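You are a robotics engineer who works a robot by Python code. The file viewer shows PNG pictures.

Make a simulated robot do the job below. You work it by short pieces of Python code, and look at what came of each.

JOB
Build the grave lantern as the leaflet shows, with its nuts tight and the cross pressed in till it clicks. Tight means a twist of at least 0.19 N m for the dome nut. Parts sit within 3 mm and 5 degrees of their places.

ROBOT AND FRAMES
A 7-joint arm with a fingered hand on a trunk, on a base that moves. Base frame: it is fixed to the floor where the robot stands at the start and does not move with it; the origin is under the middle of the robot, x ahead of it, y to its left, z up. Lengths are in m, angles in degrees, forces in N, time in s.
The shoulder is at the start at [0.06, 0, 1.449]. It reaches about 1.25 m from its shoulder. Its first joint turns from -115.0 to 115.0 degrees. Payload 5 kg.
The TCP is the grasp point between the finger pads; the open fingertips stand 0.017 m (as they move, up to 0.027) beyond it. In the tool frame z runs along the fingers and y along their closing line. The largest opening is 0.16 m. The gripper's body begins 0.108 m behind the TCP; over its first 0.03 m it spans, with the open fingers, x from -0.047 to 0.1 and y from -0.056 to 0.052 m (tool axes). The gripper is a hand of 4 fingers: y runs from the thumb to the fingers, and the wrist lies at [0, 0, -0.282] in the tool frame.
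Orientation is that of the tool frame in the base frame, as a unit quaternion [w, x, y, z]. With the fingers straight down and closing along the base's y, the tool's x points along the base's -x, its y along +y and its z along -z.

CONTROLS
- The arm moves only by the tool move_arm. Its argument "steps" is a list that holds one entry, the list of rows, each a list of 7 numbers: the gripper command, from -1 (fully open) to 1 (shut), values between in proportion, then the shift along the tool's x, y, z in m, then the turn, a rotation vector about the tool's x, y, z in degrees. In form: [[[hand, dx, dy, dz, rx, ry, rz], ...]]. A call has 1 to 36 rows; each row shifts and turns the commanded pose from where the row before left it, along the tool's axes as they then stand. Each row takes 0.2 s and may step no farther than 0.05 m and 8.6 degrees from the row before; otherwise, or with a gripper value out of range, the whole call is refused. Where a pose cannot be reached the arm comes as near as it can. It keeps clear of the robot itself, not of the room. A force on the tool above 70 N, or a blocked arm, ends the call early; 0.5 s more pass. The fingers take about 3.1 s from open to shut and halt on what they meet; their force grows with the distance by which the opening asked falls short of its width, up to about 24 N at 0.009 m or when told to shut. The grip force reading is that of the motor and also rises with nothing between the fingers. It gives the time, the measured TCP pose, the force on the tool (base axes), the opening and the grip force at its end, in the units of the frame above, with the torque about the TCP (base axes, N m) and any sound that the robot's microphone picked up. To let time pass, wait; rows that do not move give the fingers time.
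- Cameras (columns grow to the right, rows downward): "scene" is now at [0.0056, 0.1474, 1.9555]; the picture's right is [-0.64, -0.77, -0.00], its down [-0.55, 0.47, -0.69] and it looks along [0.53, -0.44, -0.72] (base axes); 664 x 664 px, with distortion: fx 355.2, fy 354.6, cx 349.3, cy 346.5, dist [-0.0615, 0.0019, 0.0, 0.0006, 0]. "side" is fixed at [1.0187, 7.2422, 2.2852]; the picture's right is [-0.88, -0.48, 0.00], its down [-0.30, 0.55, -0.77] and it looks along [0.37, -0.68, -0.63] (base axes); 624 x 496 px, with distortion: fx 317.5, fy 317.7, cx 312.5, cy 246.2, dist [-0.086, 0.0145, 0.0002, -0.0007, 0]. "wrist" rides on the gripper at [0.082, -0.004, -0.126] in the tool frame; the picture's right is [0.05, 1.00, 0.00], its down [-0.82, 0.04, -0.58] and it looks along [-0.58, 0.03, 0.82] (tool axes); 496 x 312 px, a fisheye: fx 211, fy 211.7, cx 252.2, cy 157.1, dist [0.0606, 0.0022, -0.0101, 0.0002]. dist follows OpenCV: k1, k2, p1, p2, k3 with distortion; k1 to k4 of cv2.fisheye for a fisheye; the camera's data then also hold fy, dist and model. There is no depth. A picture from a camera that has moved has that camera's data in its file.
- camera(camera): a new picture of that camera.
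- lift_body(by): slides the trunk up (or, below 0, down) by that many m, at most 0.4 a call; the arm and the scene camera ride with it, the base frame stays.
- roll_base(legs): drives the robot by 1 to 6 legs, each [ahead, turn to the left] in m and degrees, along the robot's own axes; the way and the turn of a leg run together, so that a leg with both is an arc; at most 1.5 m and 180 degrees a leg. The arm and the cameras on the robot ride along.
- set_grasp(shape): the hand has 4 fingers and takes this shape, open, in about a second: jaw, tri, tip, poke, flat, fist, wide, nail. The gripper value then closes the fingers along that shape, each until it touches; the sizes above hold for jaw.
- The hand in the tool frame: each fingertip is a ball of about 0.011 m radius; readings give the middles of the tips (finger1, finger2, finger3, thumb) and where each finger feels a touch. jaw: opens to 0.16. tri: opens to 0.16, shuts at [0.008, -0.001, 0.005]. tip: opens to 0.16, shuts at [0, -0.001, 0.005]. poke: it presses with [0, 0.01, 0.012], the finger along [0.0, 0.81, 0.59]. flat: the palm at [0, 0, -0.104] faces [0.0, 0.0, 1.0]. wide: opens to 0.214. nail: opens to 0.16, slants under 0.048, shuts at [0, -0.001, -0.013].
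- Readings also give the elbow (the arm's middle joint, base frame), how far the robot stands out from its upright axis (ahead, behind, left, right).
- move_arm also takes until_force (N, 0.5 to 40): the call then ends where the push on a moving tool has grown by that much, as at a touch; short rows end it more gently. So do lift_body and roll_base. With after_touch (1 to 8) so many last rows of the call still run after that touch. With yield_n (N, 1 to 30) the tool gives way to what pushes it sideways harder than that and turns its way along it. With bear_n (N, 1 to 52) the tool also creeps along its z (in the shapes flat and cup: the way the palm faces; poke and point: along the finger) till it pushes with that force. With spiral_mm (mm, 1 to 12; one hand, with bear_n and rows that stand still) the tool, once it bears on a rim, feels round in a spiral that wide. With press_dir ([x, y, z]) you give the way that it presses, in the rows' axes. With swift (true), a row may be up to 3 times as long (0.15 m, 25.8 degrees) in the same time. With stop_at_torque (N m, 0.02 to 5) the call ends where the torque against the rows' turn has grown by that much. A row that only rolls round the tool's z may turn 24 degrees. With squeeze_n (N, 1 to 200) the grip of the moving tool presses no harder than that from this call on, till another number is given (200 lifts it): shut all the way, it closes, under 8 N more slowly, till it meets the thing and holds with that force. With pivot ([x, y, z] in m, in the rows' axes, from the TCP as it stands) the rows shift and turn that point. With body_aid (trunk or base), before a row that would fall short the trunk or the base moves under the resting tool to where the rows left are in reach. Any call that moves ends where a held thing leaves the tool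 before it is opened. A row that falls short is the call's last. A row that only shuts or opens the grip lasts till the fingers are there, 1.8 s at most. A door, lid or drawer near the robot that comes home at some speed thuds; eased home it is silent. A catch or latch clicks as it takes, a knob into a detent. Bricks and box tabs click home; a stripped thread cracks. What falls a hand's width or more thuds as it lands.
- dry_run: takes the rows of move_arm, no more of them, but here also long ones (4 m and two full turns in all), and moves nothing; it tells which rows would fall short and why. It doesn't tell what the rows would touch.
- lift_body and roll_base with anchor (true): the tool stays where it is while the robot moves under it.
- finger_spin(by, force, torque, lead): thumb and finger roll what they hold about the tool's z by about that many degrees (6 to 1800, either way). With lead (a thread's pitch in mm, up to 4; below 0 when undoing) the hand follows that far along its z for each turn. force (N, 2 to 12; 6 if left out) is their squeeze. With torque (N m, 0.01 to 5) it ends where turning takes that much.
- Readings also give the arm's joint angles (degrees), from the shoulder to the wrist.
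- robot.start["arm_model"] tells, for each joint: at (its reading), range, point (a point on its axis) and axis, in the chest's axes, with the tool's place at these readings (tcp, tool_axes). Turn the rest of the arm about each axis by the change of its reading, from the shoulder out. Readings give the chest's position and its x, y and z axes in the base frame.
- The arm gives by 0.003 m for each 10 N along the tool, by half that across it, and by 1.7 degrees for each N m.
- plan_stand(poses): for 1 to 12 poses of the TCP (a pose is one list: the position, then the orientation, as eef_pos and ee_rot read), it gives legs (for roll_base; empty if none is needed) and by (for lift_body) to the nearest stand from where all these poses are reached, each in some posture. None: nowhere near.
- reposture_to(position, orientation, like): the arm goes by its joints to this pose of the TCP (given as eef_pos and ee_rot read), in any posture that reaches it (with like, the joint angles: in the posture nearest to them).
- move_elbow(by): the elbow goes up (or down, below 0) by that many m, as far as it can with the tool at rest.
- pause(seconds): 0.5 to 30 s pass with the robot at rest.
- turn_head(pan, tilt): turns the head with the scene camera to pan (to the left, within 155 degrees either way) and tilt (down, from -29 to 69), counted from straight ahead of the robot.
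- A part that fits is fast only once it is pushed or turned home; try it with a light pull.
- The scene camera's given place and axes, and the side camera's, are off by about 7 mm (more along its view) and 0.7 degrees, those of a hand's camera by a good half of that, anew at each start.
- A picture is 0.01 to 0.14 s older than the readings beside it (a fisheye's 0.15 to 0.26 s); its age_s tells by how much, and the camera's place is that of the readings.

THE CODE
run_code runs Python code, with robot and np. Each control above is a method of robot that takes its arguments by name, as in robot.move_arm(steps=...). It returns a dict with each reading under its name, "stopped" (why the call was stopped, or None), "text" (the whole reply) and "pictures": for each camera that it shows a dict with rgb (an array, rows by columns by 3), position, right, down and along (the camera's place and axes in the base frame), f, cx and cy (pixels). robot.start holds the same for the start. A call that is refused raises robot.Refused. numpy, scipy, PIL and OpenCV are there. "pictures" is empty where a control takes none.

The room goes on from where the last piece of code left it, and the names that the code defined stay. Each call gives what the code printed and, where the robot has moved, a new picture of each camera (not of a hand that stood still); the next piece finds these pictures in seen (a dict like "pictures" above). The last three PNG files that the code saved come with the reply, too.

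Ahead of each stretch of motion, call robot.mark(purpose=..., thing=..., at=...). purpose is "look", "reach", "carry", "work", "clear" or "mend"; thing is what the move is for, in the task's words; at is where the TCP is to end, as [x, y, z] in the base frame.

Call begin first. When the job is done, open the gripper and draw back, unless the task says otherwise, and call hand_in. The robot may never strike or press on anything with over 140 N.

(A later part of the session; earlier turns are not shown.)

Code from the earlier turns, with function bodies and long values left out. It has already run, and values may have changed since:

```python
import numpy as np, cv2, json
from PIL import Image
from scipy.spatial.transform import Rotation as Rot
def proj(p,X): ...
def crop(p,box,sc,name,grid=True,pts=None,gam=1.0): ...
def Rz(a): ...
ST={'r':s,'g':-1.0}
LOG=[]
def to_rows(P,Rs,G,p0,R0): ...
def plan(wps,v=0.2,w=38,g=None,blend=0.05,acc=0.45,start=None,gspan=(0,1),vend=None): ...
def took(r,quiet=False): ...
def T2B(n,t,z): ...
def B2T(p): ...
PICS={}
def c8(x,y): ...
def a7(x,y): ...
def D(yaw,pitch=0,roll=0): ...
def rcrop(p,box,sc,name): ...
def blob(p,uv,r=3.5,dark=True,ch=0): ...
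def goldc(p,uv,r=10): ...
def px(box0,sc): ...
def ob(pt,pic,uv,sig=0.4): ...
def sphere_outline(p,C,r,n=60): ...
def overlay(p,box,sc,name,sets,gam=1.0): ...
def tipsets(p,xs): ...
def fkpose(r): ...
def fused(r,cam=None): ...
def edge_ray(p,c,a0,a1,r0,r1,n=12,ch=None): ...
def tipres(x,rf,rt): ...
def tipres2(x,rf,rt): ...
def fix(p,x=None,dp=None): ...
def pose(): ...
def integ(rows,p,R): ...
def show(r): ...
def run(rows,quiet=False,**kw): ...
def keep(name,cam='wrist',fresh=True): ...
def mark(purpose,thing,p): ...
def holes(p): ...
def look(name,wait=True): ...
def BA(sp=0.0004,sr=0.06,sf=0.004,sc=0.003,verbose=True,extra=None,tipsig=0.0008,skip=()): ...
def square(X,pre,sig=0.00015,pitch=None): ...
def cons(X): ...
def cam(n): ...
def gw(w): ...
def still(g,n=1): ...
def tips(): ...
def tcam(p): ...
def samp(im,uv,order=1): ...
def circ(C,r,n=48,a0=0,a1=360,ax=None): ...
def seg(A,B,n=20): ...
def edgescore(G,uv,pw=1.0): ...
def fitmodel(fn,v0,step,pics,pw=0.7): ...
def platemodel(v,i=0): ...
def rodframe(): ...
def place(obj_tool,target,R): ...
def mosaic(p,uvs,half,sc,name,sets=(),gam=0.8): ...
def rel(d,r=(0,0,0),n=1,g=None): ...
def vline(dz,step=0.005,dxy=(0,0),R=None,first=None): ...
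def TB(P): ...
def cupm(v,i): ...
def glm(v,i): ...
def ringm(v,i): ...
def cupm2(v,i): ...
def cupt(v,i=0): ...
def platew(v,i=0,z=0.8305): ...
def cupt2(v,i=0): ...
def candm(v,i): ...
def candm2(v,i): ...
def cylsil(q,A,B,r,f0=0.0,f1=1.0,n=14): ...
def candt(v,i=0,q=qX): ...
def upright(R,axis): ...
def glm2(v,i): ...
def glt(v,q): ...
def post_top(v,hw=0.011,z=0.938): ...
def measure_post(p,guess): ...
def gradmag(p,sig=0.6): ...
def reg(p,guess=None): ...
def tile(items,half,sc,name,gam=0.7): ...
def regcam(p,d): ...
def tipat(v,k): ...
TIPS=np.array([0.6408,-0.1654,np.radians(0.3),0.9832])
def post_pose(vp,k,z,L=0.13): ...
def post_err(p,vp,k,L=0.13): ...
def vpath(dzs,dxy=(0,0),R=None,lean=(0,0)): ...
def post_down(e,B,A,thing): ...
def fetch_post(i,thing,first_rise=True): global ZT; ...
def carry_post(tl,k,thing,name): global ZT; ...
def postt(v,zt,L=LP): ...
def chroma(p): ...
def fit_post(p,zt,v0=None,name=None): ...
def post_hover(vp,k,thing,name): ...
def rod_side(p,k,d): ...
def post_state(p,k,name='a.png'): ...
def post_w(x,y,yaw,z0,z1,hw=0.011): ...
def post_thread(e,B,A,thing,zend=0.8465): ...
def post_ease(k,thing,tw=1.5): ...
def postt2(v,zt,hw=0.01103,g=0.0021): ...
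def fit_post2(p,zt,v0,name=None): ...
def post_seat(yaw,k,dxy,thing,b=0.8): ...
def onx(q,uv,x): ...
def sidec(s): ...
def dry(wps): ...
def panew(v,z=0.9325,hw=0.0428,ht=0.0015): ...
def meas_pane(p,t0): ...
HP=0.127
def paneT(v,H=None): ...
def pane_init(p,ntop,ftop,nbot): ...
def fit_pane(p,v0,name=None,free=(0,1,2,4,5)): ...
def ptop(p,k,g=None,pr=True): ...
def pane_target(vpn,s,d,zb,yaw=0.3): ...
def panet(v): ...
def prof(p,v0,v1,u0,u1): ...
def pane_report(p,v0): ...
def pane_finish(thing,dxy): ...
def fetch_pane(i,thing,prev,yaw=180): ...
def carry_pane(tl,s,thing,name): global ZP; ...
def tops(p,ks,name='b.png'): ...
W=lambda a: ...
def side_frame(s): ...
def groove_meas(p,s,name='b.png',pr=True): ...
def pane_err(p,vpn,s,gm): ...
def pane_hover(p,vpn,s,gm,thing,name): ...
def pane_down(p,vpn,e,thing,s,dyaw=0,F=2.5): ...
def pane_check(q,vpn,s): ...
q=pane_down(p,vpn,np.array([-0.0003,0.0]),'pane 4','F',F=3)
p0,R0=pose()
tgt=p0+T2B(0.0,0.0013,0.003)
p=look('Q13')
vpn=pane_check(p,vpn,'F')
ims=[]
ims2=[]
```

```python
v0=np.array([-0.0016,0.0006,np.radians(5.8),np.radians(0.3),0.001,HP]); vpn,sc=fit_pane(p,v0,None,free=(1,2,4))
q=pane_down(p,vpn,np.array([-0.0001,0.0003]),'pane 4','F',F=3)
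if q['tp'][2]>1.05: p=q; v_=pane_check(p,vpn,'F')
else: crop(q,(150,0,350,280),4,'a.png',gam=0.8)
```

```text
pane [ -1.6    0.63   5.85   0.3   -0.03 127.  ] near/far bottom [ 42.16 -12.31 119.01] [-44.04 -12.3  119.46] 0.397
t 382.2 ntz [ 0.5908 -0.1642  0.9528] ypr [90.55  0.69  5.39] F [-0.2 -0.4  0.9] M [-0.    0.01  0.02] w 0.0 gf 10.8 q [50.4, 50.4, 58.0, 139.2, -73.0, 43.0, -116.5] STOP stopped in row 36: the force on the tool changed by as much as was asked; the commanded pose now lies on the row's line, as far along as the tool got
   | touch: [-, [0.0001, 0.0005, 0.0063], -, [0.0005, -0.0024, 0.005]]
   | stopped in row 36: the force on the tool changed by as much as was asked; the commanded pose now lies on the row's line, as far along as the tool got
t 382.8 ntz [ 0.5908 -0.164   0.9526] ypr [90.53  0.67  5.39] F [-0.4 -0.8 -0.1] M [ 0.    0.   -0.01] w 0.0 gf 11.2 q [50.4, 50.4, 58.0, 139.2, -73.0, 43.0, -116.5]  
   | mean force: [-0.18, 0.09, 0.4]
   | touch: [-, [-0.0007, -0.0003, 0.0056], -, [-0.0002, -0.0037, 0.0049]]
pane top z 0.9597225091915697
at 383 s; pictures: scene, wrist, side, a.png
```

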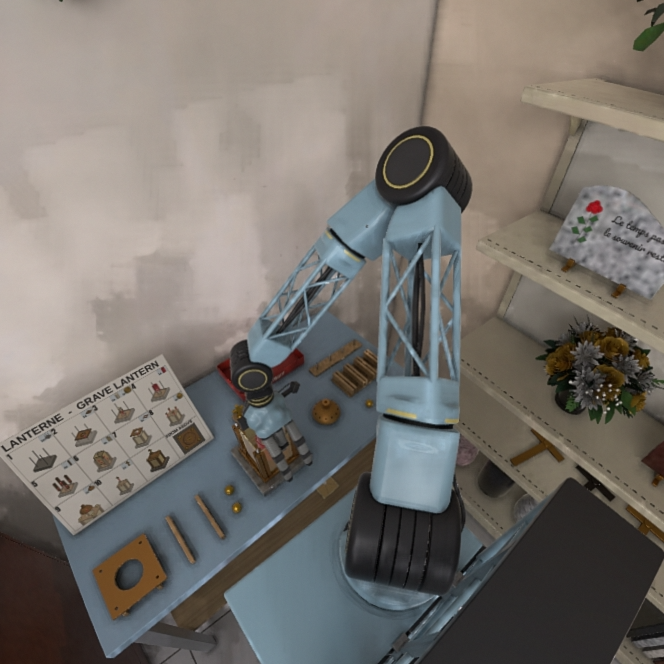

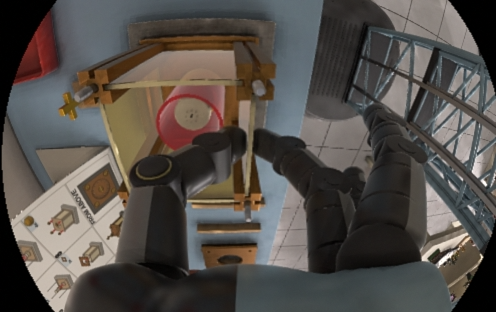

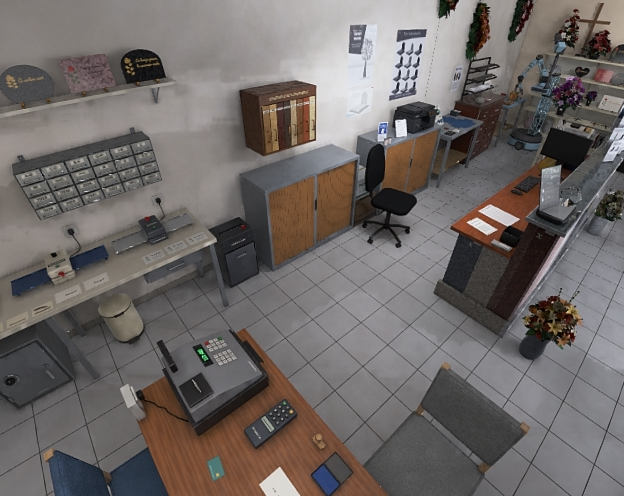

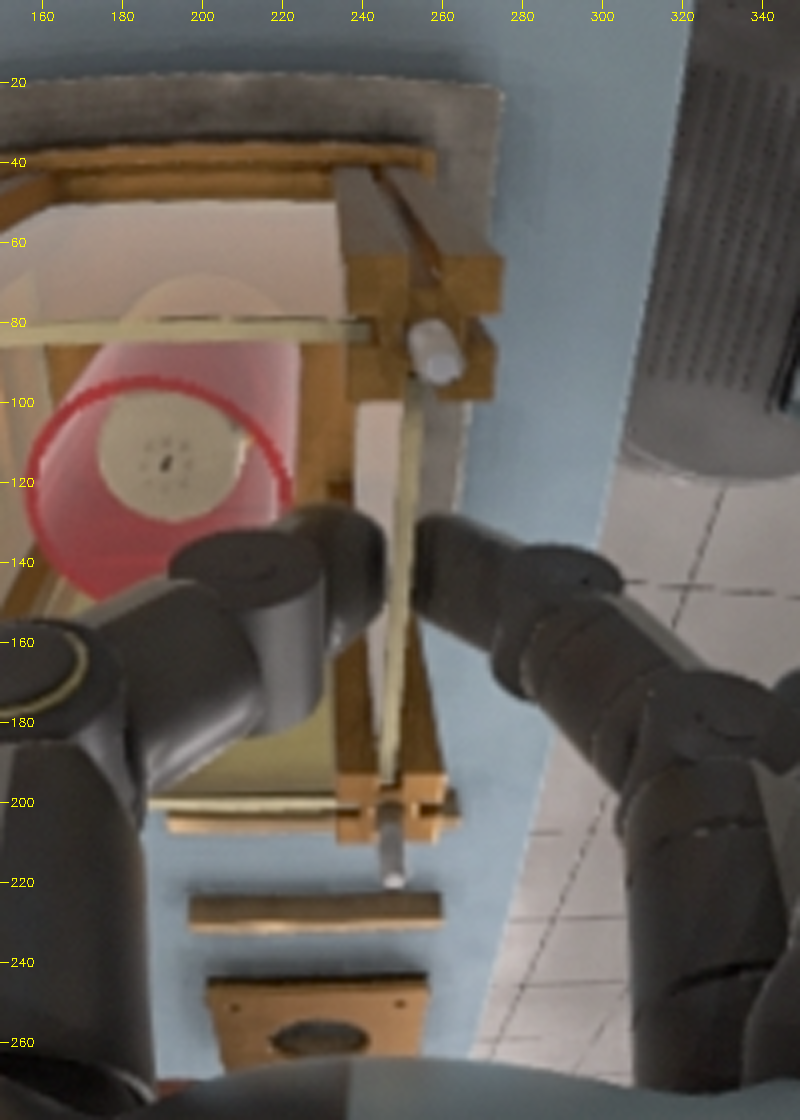

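```python
PICS['R4']=q
def topw(v,hw=0.065,th=0.006,rh=0.035):
    n,t,yaw,z=v[:4]; R=Rz(np.degrees(yaw)); o=np.array([n,t,z]); P=lambda a,b,c=0:TB(o+R@[a,b,c]); C=[(-hw,-hw),(hw,-hw),(hw,hw),(-hw,hw)]
    L=[seg(P(*C[i]),P(*C[(i+1)%4]),30) for i in range(4)]+[circ(P(0,0),rh,60)]+[circ(P(a*.05,b*.05),0.003,12) for a in(1,-1) for b in(1,-1)]
    return L+[seg(P(*C[i],-th),P(*C[(i+1)%4],-th),30) for i in range(4)]
TP=np.array([0.6036,0.269,0.009,0.825])
ims=[]
for nm in('R3','Q10','Q6','R4','Q13','F1'):
    p=PICS[nm]; c=fix(p); uv=proj(c,T2B(TP[0],TP[1],0.825))[0].round().astype(int); u=int(np.clip(uv[0],45,451)); v=int(np.clip(uv[1],45,267))
    overlay(p,(u-45,v-45,u+45,v+45),5,'t.png',[np.vstack([proj(c,l[::2]) for l in topw(TP)[:9]])],gam=0.7); ims.append(np.array(Image.open('t.png')))
Image.fromarray(np.vstack([np.hstack(ims[:3]),np.hstack(ims[3:])])).save('a.png')
print(list(PICS.keys()))
```

```text
['S1', 'W1', 'WA', 'WB', 'WC', 'WD', 'WE', 'WF', 'WG', 'WH', 'WI', 'WJ', 'WK', 'WL', 'WM', 'WN', 'WO', 'WP', 'tmp', 'WQ', 'WR', 'WS', 'WT', 'WU', 'WV', 'WW', 'WX', 'WY', 'WZ', 'Wa', 'Wb', 'Wc', 'Wd', 'We', 'Wf', 'Wg', 'Wh', 'Wi', 'Wj', 'Wk', 'Wl', 'Wm', 'Wn', 'Wn2', 'P3', 'Wo', 'Wo2', 'S3', 'P4', 'Wp', 'Wp2', 'S4', 'Q1', 'Q2', 'Q3', 'Q4', 'Q5', 'Q6', 'R1', 'Q7', 'Q8', 'R2', 'G3', 'Q9', 'L1', 'Q10', 'R3', 'G4', 'Q11', 'F1', 'Q12', 'Q13', 'R4']
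at 383 s; pictures: t.png, a.png
```

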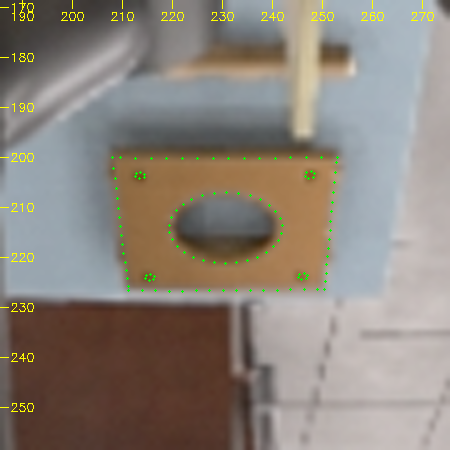

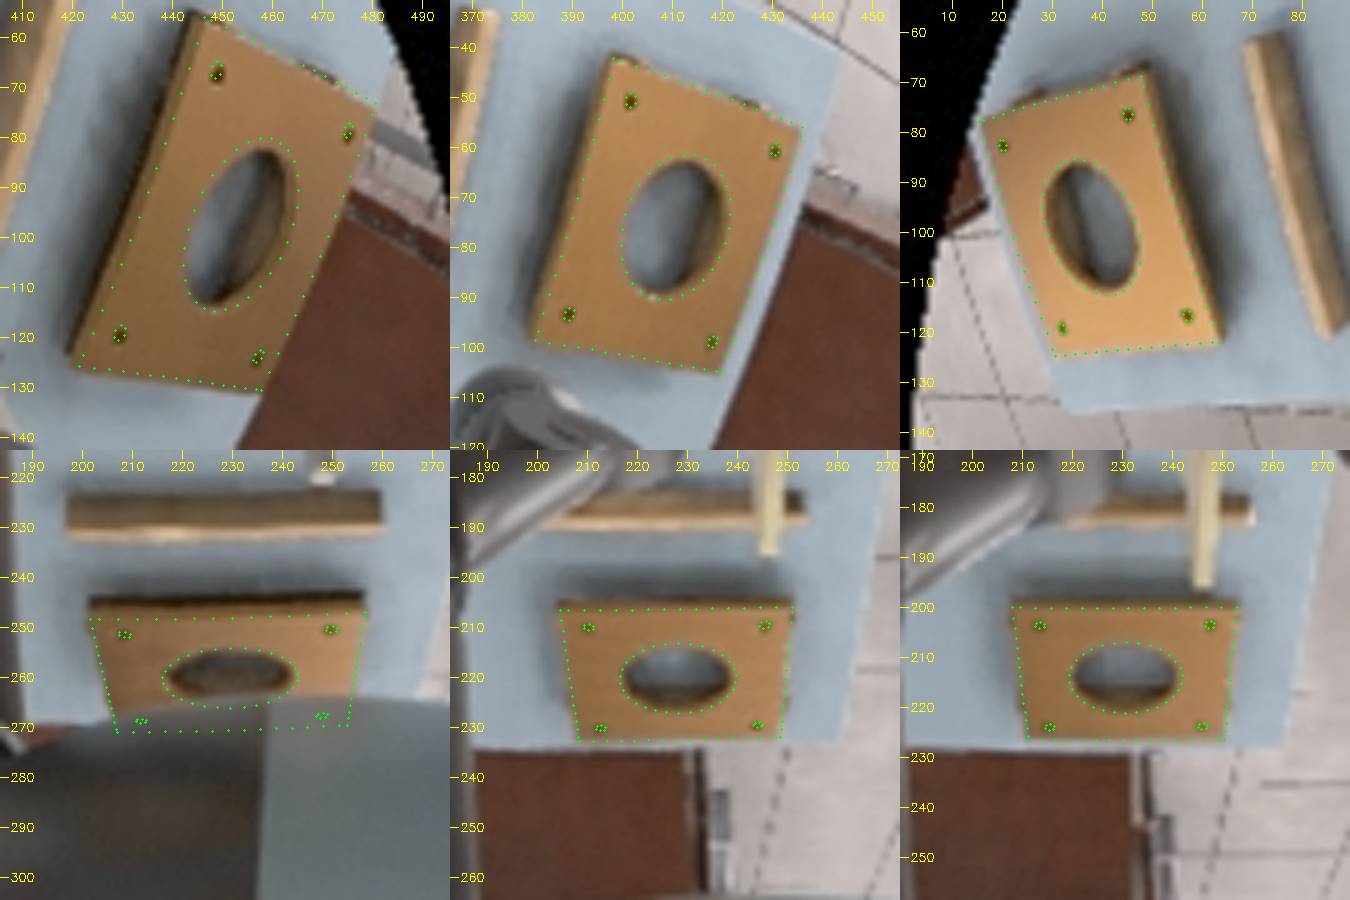

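```python
p0,R0=pose(); Rg=D(360.5); pf=T2B(TP[0],TP[1],0.875)
r=dry([(p0+[0,0,0.07],R0),(T2B(0.6,0.05,1.02),D(405)),(pf+[0,0,0.08],Rg),(pf-[0,0,0.05],Rg),(pf+[0,0,0.15],Rg),(T2B(0.64,-0.165,1.03),Rg),(T2B(0.64,-0.165,0.97),Rg)]); print(r['text'][:200])
if r['text'].startswith('every row'):
    mark('clear','pane 4',p0); run(still(gw(0.016)))
    p0,R0=pose(); mark('reach','top plate',pf)
    run(plan([([p0[0],p0[1],1.026],None),(T2B(0.597,0.02,1.026),D(410)),(pf+[0,0,0.06],Rg),(pf,Rg)],v=0.22,acc=0.3,blend=[0.018,0.08,0.04],g=-1,gspan=(0.28,0.95)))
    took(robot.set_grasp(shape='jaw')); ST['g']=-1
    p=look('T1',False); c=fix(p)
    v,sc=fitmodel(lambda v,i:topw(v,hw=v[4],rh=v[5])[:9],np.r_[TP,0.066,0.032],[.001,.001,.005,.001,.0005,.0005],[c]); print(v,sc)
    overlay(p,(130,10,370,220),5,'a.png',[np.vstack([proj(c,l) for l in topw(v,hw=v[4],rh=v[5])[:9]])],gam=0.8); print(ST['r']['fingertips'])
```

```text
every row is in reach
fingertips at the last pose, as now bent (base frame): [[0.559, -0.252, 0.967], [0.562, -0.343, 0.963], [0.617, -0.269, 0.966], [0.556, -0.364, 0.966]]
t 384.4 ntz [ 0.5906 -0.1641  0.9525] ypr [90.53  0.68  5.41] F [-0.2 -0.9 -0.3] M [ 0.02  0.03 -0.01] w 0.0164 gf 0.0 q [50.4, 50.5, 57.9, 139.2, -73.0, 43.0, -116.5]  
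   | mean force: [-0.04, -0.03, 0.38]
t 389.0 ntz [0.6036 0.2692 0.8753] ypr [0.5  0.06 0.05] F [ 0.4 -0.3 -0.7] M [-0.03 -0.03  0.01] w 0.0915 gf 0.0 q [-20.6, 53.9, 34.8, 115.4, -62.0, 31.5, 7.3]  
t 389.9 ntz [0.6033 0.2695 0.8759] ypr [0.61 0.2  0.09] F [-1.1 -0.4 -0.1] M [-0.02 -0.03 -0.02] w 0.16 gf 0.0 q [-20.7, 53.8, 34.8, 115.5, -62.1, 31.5, 7.3]  
[0.6046 0.2704 0.0007 0.8266 0.0657 0.0332] 0.40250838690452506
[[0.03, 0.092, 0.0058], [-0.0001, 0.0903, 0.0052], [-0.0298, 0.0919, 0.0059], [0.0002, -0.0916, 0.0039]]
at 390 s; pictures: scene, wrist, side, a.png
```

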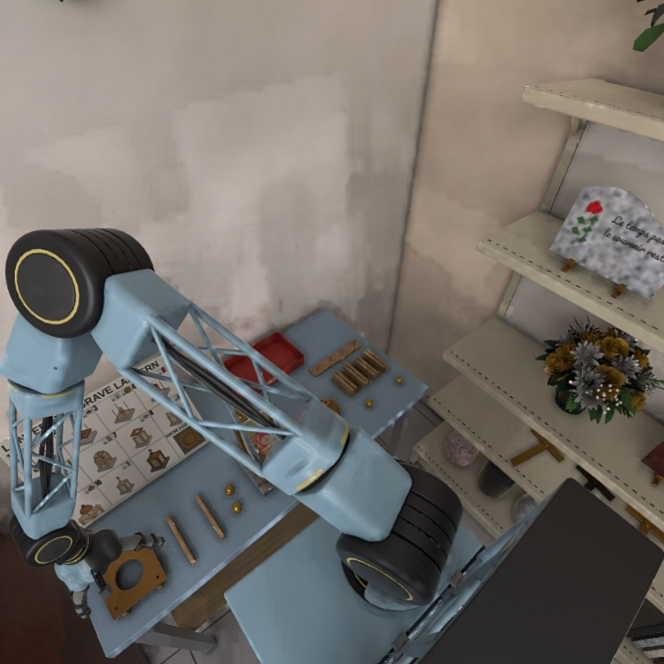

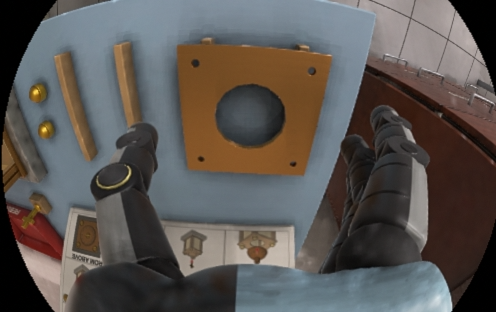

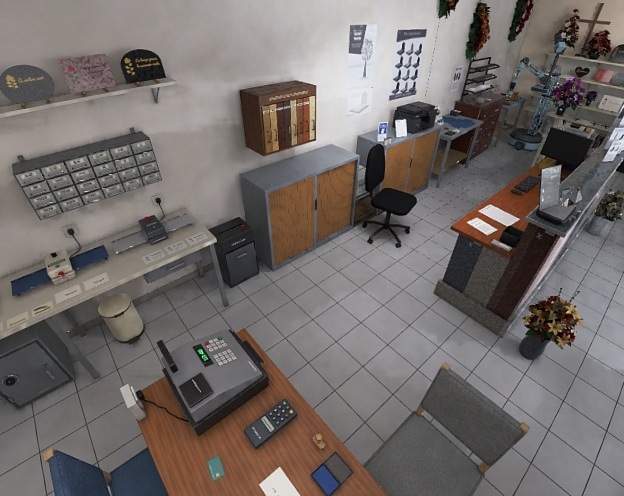

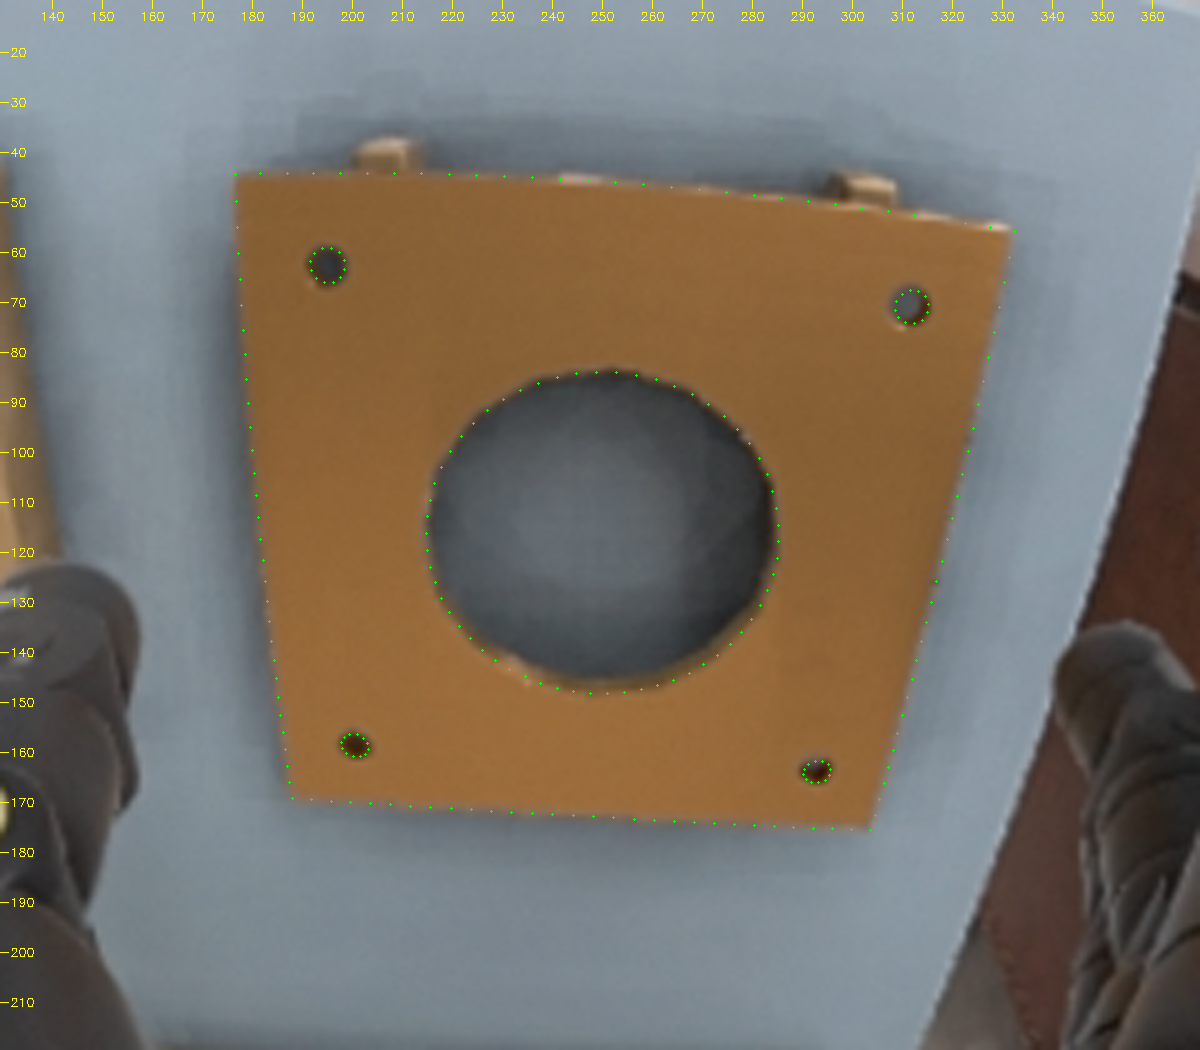

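```python
TP=np.array([0.6046,0.2704,0.002,0.8262]); Rg=D(360.15); pg=place([0,-0.0003,0.0047],T2B(TP[0],TP[1],0.8230),Rg)
mark('reach','top plate',pg)
run(plan([(pg,Rg)],v=0.08,acc=0.15,g=gw(0.146),gspan=(0.4,1)))
p=look('T2'); 
def topt(v,hw=0.0657,rh=0.0332,hr=0.0033):
    x,y,z,rx,ry,rz=v[:6]; R=Rot.from_rotvec([rx,ry,rz]).as_matrix(); o=np.array([x,y,z]); P=lambda a,b:o+R@[a,b,0]
    return [circ(P(a*.05,b*.05),hr,20,ax=R) for a in(1,-1) for b in(1,-1)]+[circ(P(0,0),rh,60,ax=R),seg(P(hw,-hw),P(hw,hw),40),seg(P(-hw,-hw),P(-hw,hw),40),seg(P(hw,-hw),P(.02,-hw),16),seg(P(hw,hw),P(.045,hw),10)]
def fit_top(p,v0,name='a.png',tilt=True):
    q=tcam(p); st=np.array([.0007,.0007,.0007,.004,.004,.004]); free=[0,1,2,3,4,5] if tilt else [0,1,2,5]
    def mk(u): v=np.array(v0,float); v[free]=u; return v
    u,sc=fitmodel(lambda u,i:topt(mk(u)),np.array(v0)[free],st[free],[q]); v=mk(u)
    print('top plate in tool',(v*[1e3,1e3,1e3,57.3,57.3,57.3]).round(2),round(sc,3))
    if name: overlay(p,(110,20,400,240),4,name,[np.vstack([proj(q,l) for l in topt(v)])],gam=0.8)
    return v,sc
o=p['tR'].T@(T2B(TP[0],TP[1],TP[3])-p['tp']); rv=Rot.from_matrix(p['tR'].T@D(360.1)).as_rotvec(); print(o,np.degrees(rv))
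vt,sc=fit_top(p,np.r_[o,rv],tilt=False); vt,sc=fit_top(p,vt); print(ST['r']['fingertips'])
```

```text
t 391.8 ntz [0.6048 0.271  0.8281] ypr [ 0.19 -0.06  0.14] F [ 1.1 -0.1 -0.8] M [-0.04 -0.02 -0.04] w 0.1511 gf 6.3 q [-22.7, 58.3, 31.7, 113.3, -66.2, 28.8, 10.6]  
[ 0.0002 -0.0003  0.002 ] [ 0.2829 -0.1544  0.1372]
top plate in tool [ 0.43 -1.24  1.8   0.28 -0.15 -0.04] 0.384
top plate in tool [ 0.42 -1.25  1.79  0.23 -0.17 -0.05] 0.384
[[0.0294, 0.0783, 0.0083], [0.0003, 0.0793, 0.0086], [-0.0295, 0.0791, 0.0078], [-0.0006, -0.0794, 0.0075]]
at 392 s; pictures: scene, wrist, side, a.png
```

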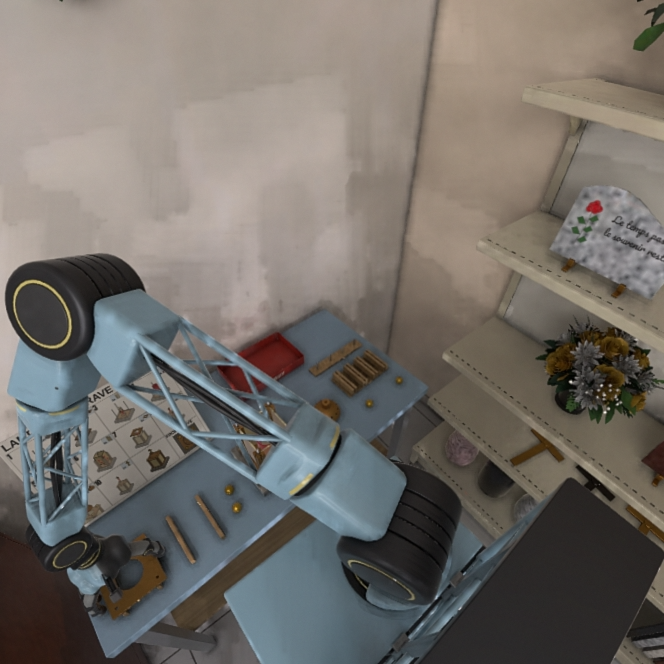

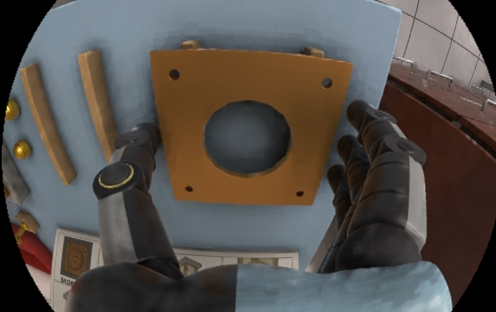

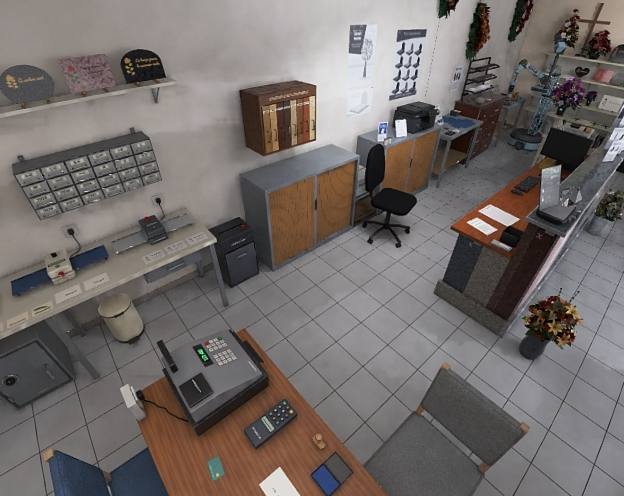

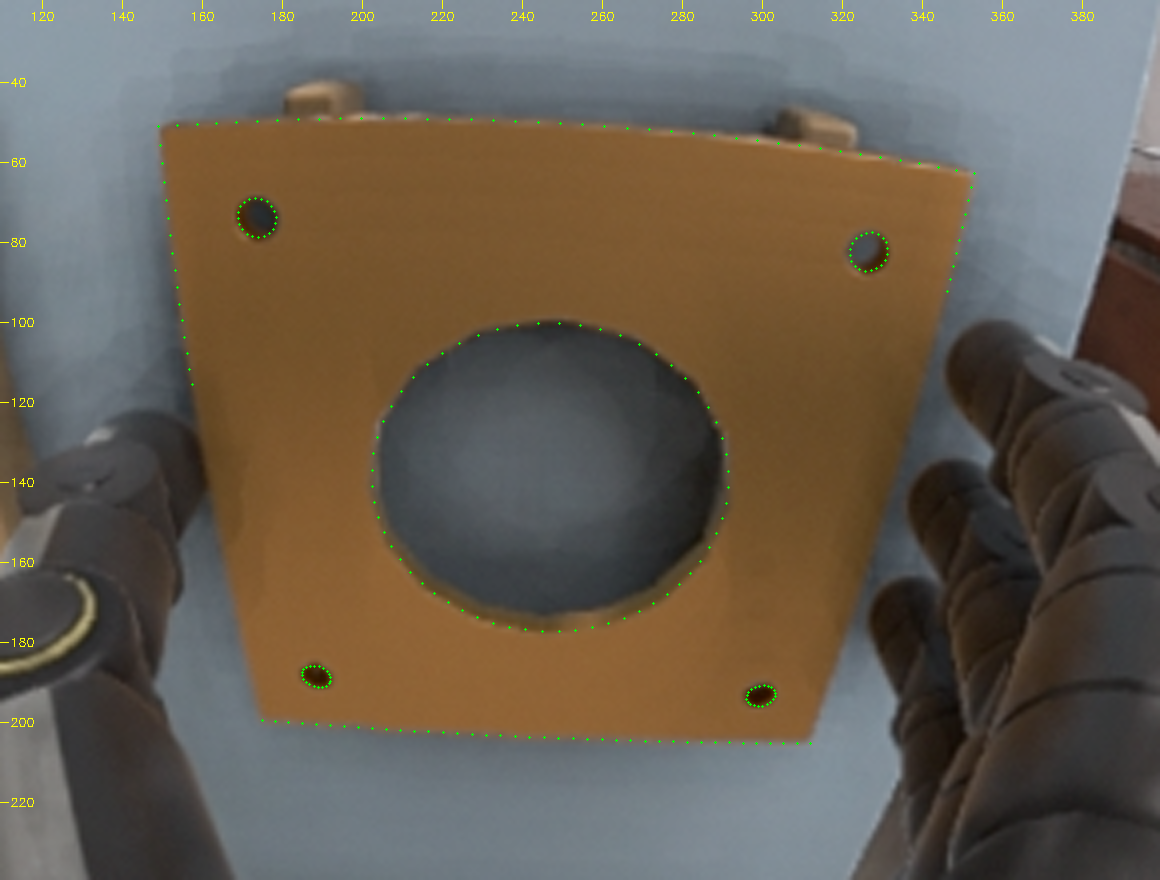

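```python
for l in LOG:
    if 0.12<l['width']<0.152: print(l['time_s'],l['width'],l['gripper_force'],l['fingertips'],l.get('touch'))
```

```text
41.1 0.128 24.4 [[0.0297, 0.0714, 0.0072], [0.0003, 0.0716, 0.0069], [-0.0299, 0.0719, 0.0065], [0.0, -0.0774, 0.0043]] [[0.0295, 0.0639, 0.0072], [0.0, 0.0638, 0.0065], [-0.03, 0.0642, 0.0065], [0.0002, -0.0676, 0.004]]
41.6 0.1268 23.9 [[0.0297, 0.0714, 0.0072], [0.0003, 0.0716, 0.0069], [-0.0299, 0.0719, 0.0065], [-0.0004, -0.0785, 0.0051]] [[0.0292, 0.0643, 0.0073], [-0.0004, 0.0641, 0.0073], [-0.03, 0.0633, 0.0074], [0.0002, -0.0684, 0.0032]]
44.2 0.1268 24.3 [[0.0297, 0.0714, 0.0072], [0.0003, 0.0716, 0.0069], [-0.0299, 0.0719, 0.0065], [-0.0004, -0.0785, 0.0051]] [[0.03, 0.0647, 0.0066], [-0.0004, 0.0635, 0.0067], [-0.03, 0.0638, 0.0068], [-0.0003, -0.0682, 0.0041]]
44.7 0.1268 23.2 [[0.0297, 0.0714, 0.0072], [0.0003, 0.0716, 0.0069], [-0.0299, 0.0719, 0.0065], [-0.0004, -0.0785, 0.0051]] [[0.0295, 0.0637, 0.007], [0.0005, 0.0644, 0.0073], [-0.0296, 0.0645, 0.0078], [-0.0001, -0.0683, 0.0044]]
47.1 0.1268 23.7 [[0.0297, 0.0714, 0.0072], [0.0003, 0.0716, 0.0069], [-0.0299, 0.0719, 0.0065], [-0.0004, -0.0785, 0.0051]] [[0.0293, 0.0642, 0.0076], [0.0003, 0.0644, 0.0077], [-0.0296, 0.0634, 0.0068], [-0.0002, -0.0676, 0.0044]]
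47.6 0.1268 23.8 [[0.0297, 0.0714, 0.0072], [0.0003, 0.0716, 0.0069], [-0.0299, 0.0719, 0.0065], [-0.0004, -0.0785, 0.0051]] [[0.0298, 0.0643, 0.0074], [-0.0005, 0.0637, 0.0066], [-0.0305, 0.0637, 0.0071], [0.0006, -0.0678, 0.0036]]
48.5 0.1268 23.8 [[0.0297, 0.0714, 0.0072], [0.0003, 0.0716, 0.0069], [-0.0299, 0.0719, 0.0065], [-0.0004, -0.0785, 0.0051]] [[0.0289, 0.0641, 0.0069], [-0.0004, 0.0644, 0.0075], [-0.0303, 0.064, 0.0069], [0.0001, -0.0676, 0.0039]]
49.0 0.1268 23.9 [[0.0297, 0.0714, 0.0072], [0.0003, 0.0716, 0.0069], [-0.0299, 0.0719, 0.0065], [-0.0004, -0.0785, 0.0051]] [[0.0296, 0.0638, 0.007], [-0.0002, 0.0638, 0.0072], [-0.0301, 0.0644, 0.0065], [-0.0002, -0.0677, 0.0039]]
55.9 0.1262 24.1 [[0.0297, 0.0714, 0.0072], [0.0003, 0.0716, 0.0069], [-0.0299, 0.0719, 0.0065], [-0.0004, -0.0785, 0.0051]] [[0.0304, 0.0639, 0.0071], [-0.0002, 0.0639, 0.0077], [-0.0302, 0.0639, 0.0064], [-0.0004, -0.068, 0.0044]]
56.4 0.1262 23.8 [[0.0297, 0.0714, 0.0072], [0.0003, 0.0716, 0.0069], [-0.0299, 0.0719, 0.0065], [-0.0004, -0.0785, 0.0051]] [[0.03, 0.0648, 0.0072], [0.0007, 0.064, 0.0071], [-0.0298, 0.0636, 0.0067], [0.0003, -0.068, 0.0037]]
58.6 0.1445 0.2 [[0.0299, 0.0835, 0.0059], [0.0, 0.0837, 0.0062], [-0.0297, 0.0834, 0.0058], [0.0005, -0.0846, 0.0044]] None
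60.9 0.1447 0.1 [[0.0304, 0.0827, 0.0061], [0.0, 0.0837, 0.0062], [-0.0297, 0.0834, 0.0058], [0.0, -0.0862, 0.0046]] None
61.4 0.1447 0.1 [[0.0304, 0.0827, 0.0061], [0.0, 0.0837, 0.0062], [-0.0297, 0.0834, 0.0058], [0.0, -0.0862, 0.0046]] None
64.2 0.1447 0.1 [[0.0304, 0.0827, 0.0061], [0.0, 0.0837, 0.0062], [-0.0297, 0.0834, 0.0058], [0.0, -0.0862, 0.0046]] None
64.7 0.1447 0.1 [[0.0304, 0.0827, 0.0061], [0.0, 0.0837, 0.0062], [-0.0297, 0.0834, 0.0058], [0.0, -0.0862, 0.0046]] None
391.8 0.1511 6.3 [[0.0295, 0.0843, 0.0073], [0.0, 0.0848, 0.0068], [-0.0292, 0.0847, 0.0069], [0.0, -0.0856, 0.0048]] None
392.3 0.1459 0.1 [[0.0294, 0.0783, 0.0083], [0.0003, 0.0793, 0.0086], [-0.0295, 0.0791, 0.0078], [-0.0006, -0.0794, 0.0075]] [None, None, None, [-0.0004, -0.0663, 0.0048]]
at 392 s; pictures: none, as the robot has not moved
```

```python
p0,R0=pose(); mark('reach','top plate',p0+[0,0,0.0008])
run(rel([0.0004,0,-0.0008],(-0.9,0,0),g=gw(0.138))+still(gw(0.11)),squeeze_n=200); print(ST['r']['fingertips'])
p0,R0=pose(); Rt=D(360.3,0,0); 
if ST['r']['gripper_force']>15 and abs(ST['r']['width']-0.128)<0.005:
    p=look('T3',False); vt,sc=fit_top(p,vt+[0,-0.0005,0.0008,0.015,0,0])
```

```text
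t 393.6 ntz [0.6047 0.2703 0.829 ] ypr [ 0.21 -0.16  1.04] F [-0.7 -2.2  1.1] M [-0.09 -0.02  0.01] w 0.1285 gf 24.2 q [-22.5, 58.1, 31.5, 113.8, -66.6, 28.0, 10.9]  
   | touch: [[0.0301, 0.0649, 0.0067], [-0.0007, 0.0654, 0.0066], [-0.0306, 0.0652, 0.0079], [-0.0001, -0.0675, 0.0042]]
[[0.03, 0.0736, 0.0068], [0.0007, 0.0725, 0.0075], [-0.0298, 0.074, 0.0076], [-0.0004, -0.0775, 0.0052]]
top plate in tool [-0.11 -2.94  1.95  1.03 -0.28  0.03] 0.423
at 394 s; pictures: scene, wrist, side, a.png
```

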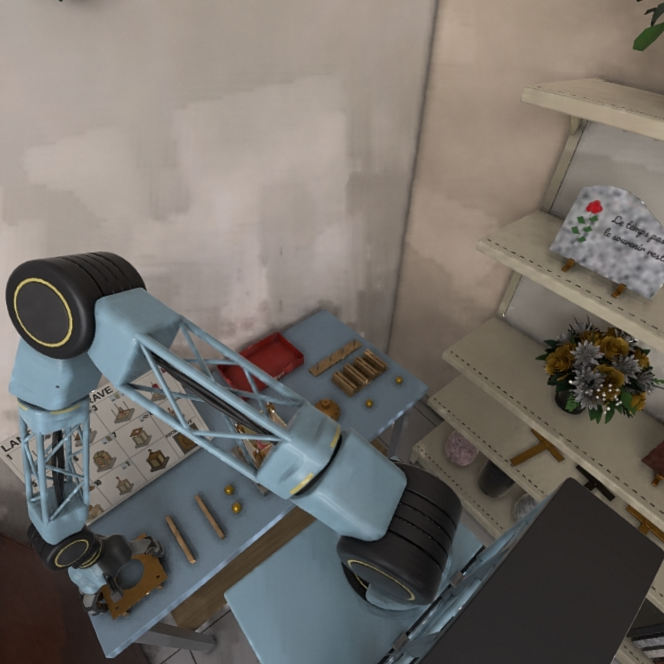

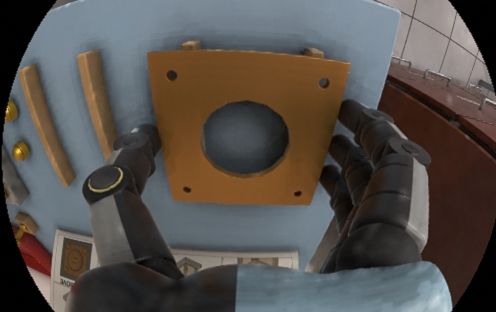

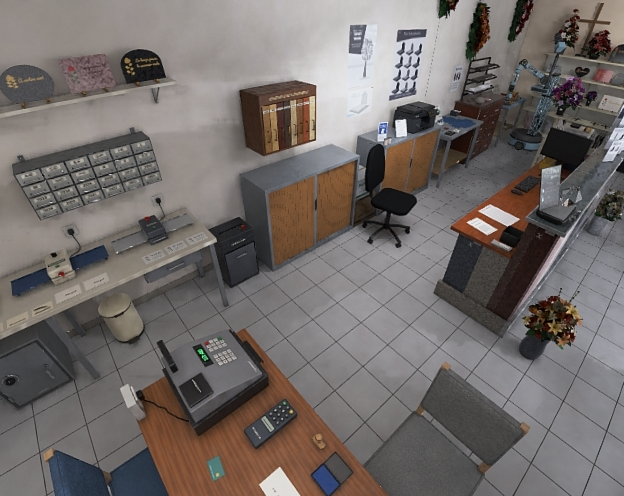

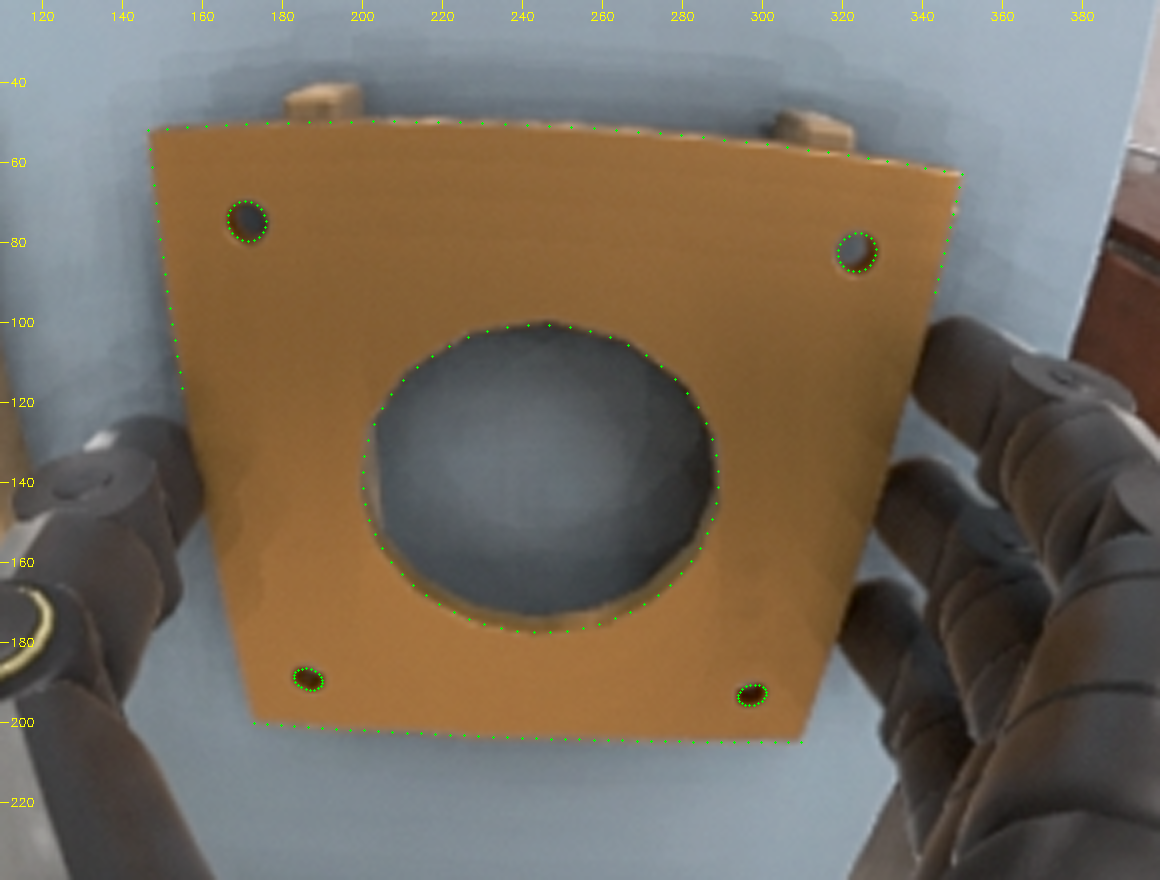

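```python
def top_target(vt,ctr,yaw,ztop):
    Rp=Rot.from_rotvec(vt[3:6]).as_matrix(); Rt=D(360+yaw)@Rp.T
    return place(vt[:3],T2B(ctr[0],ctr[1],ztop),Rt),Rt
ph,Rt=top_target(vt,TIPS[:2],0.3,0.9832+0.006+0.012)
p0,R0=pose(); mark('carry','top plate',ph)
run(plan([(p0+[0,0,0.12],R0),(T2B(0.625,0.08,1.025),Rt),(ph+[0,0,0.02],Rt),(ph,Rt)],v=0.17,acc=0.25,blend=[0.07,0.06,0.03]))
p=look('T4'); vt,sc=fit_top(p,vt)
def top_view(p,vt,name='b.png'):
    c=fix(p); q=tcam(p); ims=[]; R=Rot.from_rotvec(vt[3:6]).as_matrix()
    for k,(a,b) in(('FR',(1,-1)),('FL',(1,1))):
        h=vt[:3]+R@[a*.05,b*.05,0]; u,v=proj(q,h)[0].round().astype(int); tp=tipat(TIPS,k)
        print(k,'hole world',B2T(p['tp']+p['tR']@h).round(4),'rod',tp.round(4))
        overlay(p,(u-12,v-12,u+12,v+12),22,'t.png',[proj(q,circ(h,.0033,24,ax=R)),proj(q,circ(h+R@[0,0,.006],.0033,24,ax=R)),proj(c,circ(TB(tp),.0018,16))],gam=0.6); ims.append(np.array(Image.open('t.png')))
    Image.fromarray(np.hstack(ims)).save(name)
top_view(p,vt)
```

```text
t 398.3 ntz [ 0.64   -0.1628  1.0035] ypr [ 0.25 -0.21  1.08] F [ 0.   0.  -6.6] M [ 0.07 -0.01 -0.02] w 0.125 gf 24.2 q [42.1, 35.0, 48.3, 136.3, -54.1, 30.5, -42.7]  
   | touch: [[0.0295, 0.0643, 0.0057], [0.0, 0.0643, 0.0068], [-0.031, 0.0636, 0.0058], [-0.0006, -0.0684, 0.0033]]
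top plate in tool [-0.11 -1.12  2.8   0.7  -0.47 -0.04] 0.43
FR hole world [ 0.5896 -0.2144  1.0002] rod [ 0.5911 -0.2157  0.9832]
FL hole world [ 0.5892 -0.1144  1.0009] rod [ 0.5905 -0.1157  0.9832]
at 399 s; pictures: scene, wrist, side, a.png, t.png, b.png
```

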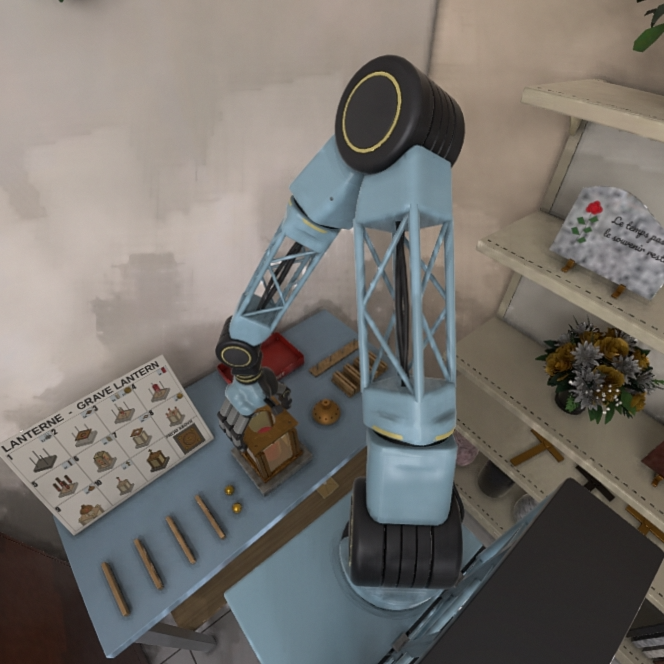

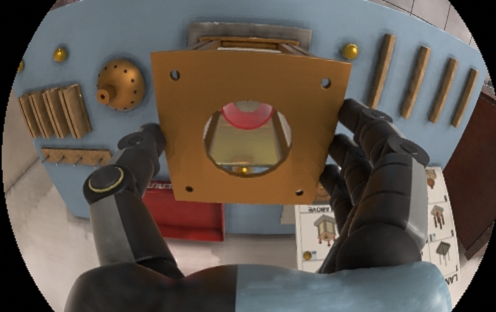

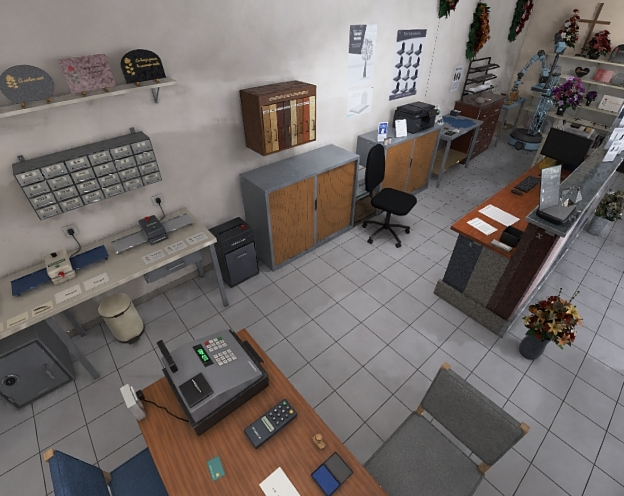

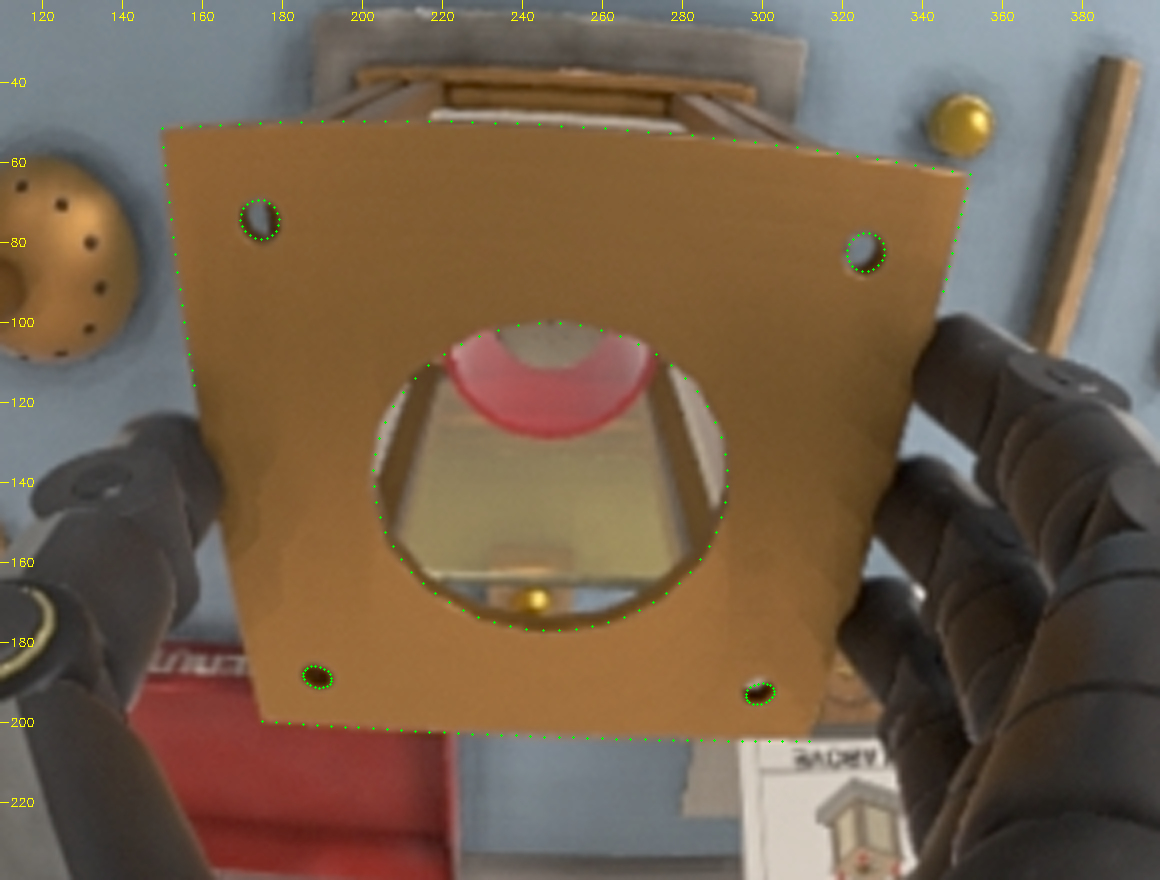

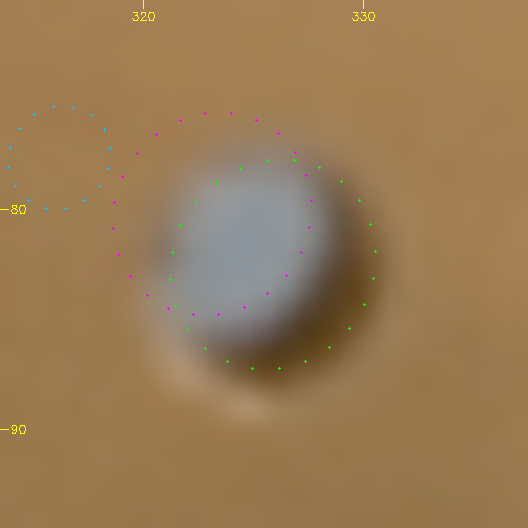

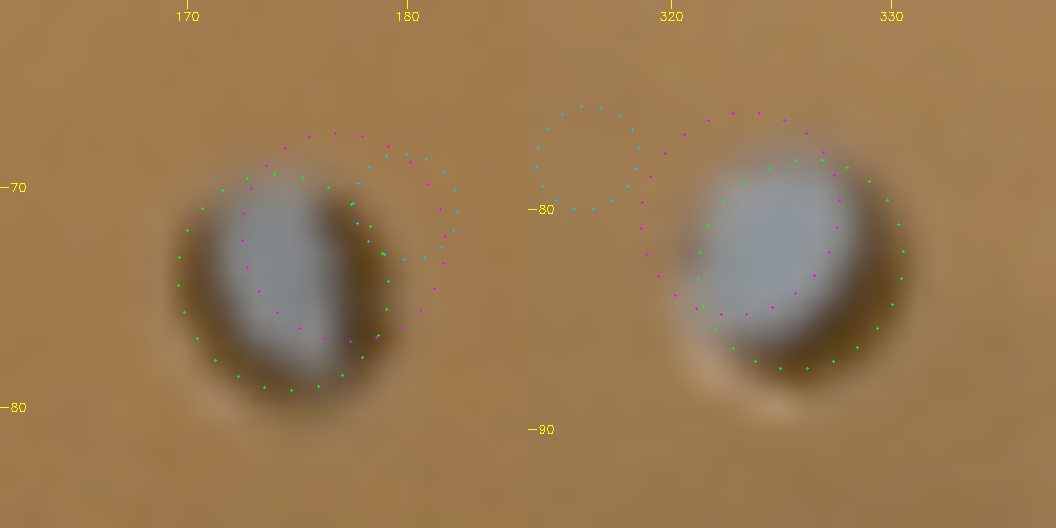

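```python
ph,Rt=top_target(vt,TIPS[:2]+[0.0002,0.0001],0.3,0.9832+0.0055+0.0015)
mark('carry','top plate',ph)
run(plan([(ph+[0,0,0.003],Rt),(ph,Rt)],v=0.03,acc=0.06,w=5,blend=0.002))
p=look('T5'); vt,sc=fit_top(p,vt); top_view(p,vt)
```

```text
t 399.9 ntz [ 0.6412 -0.164   0.9928] ypr [ 0.26 -0.5   0.75] F [-0.3  0.2 -7. ] M [ 0.    0.03 -0.01] w 0.125 gf 24.0 q [40.2, 36.1, 46.4, 135.8, -55.7, 30.1, -41.2]  
   | touch: [[0.0298, 0.0636, 0.0059], [-0.0002, 0.0642, 0.0075], [-0.0301, 0.0647, 0.0059], [0.0008, -0.0669, 0.0029]]
top plate in tool [-0.19 -1.14  2.84  0.7  -0.39 -0.02] 0.412
FR hole world [ 0.5919 -0.2152  0.9896] rod [ 0.5911 -0.2157  0.9832]
FL hole world [ 0.5914 -0.1152  0.9897] rod [ 0.5905 -0.1157  0.9832]
at 400 s; pictures: scene, wrist, side, a.png, t.png, b.png
```

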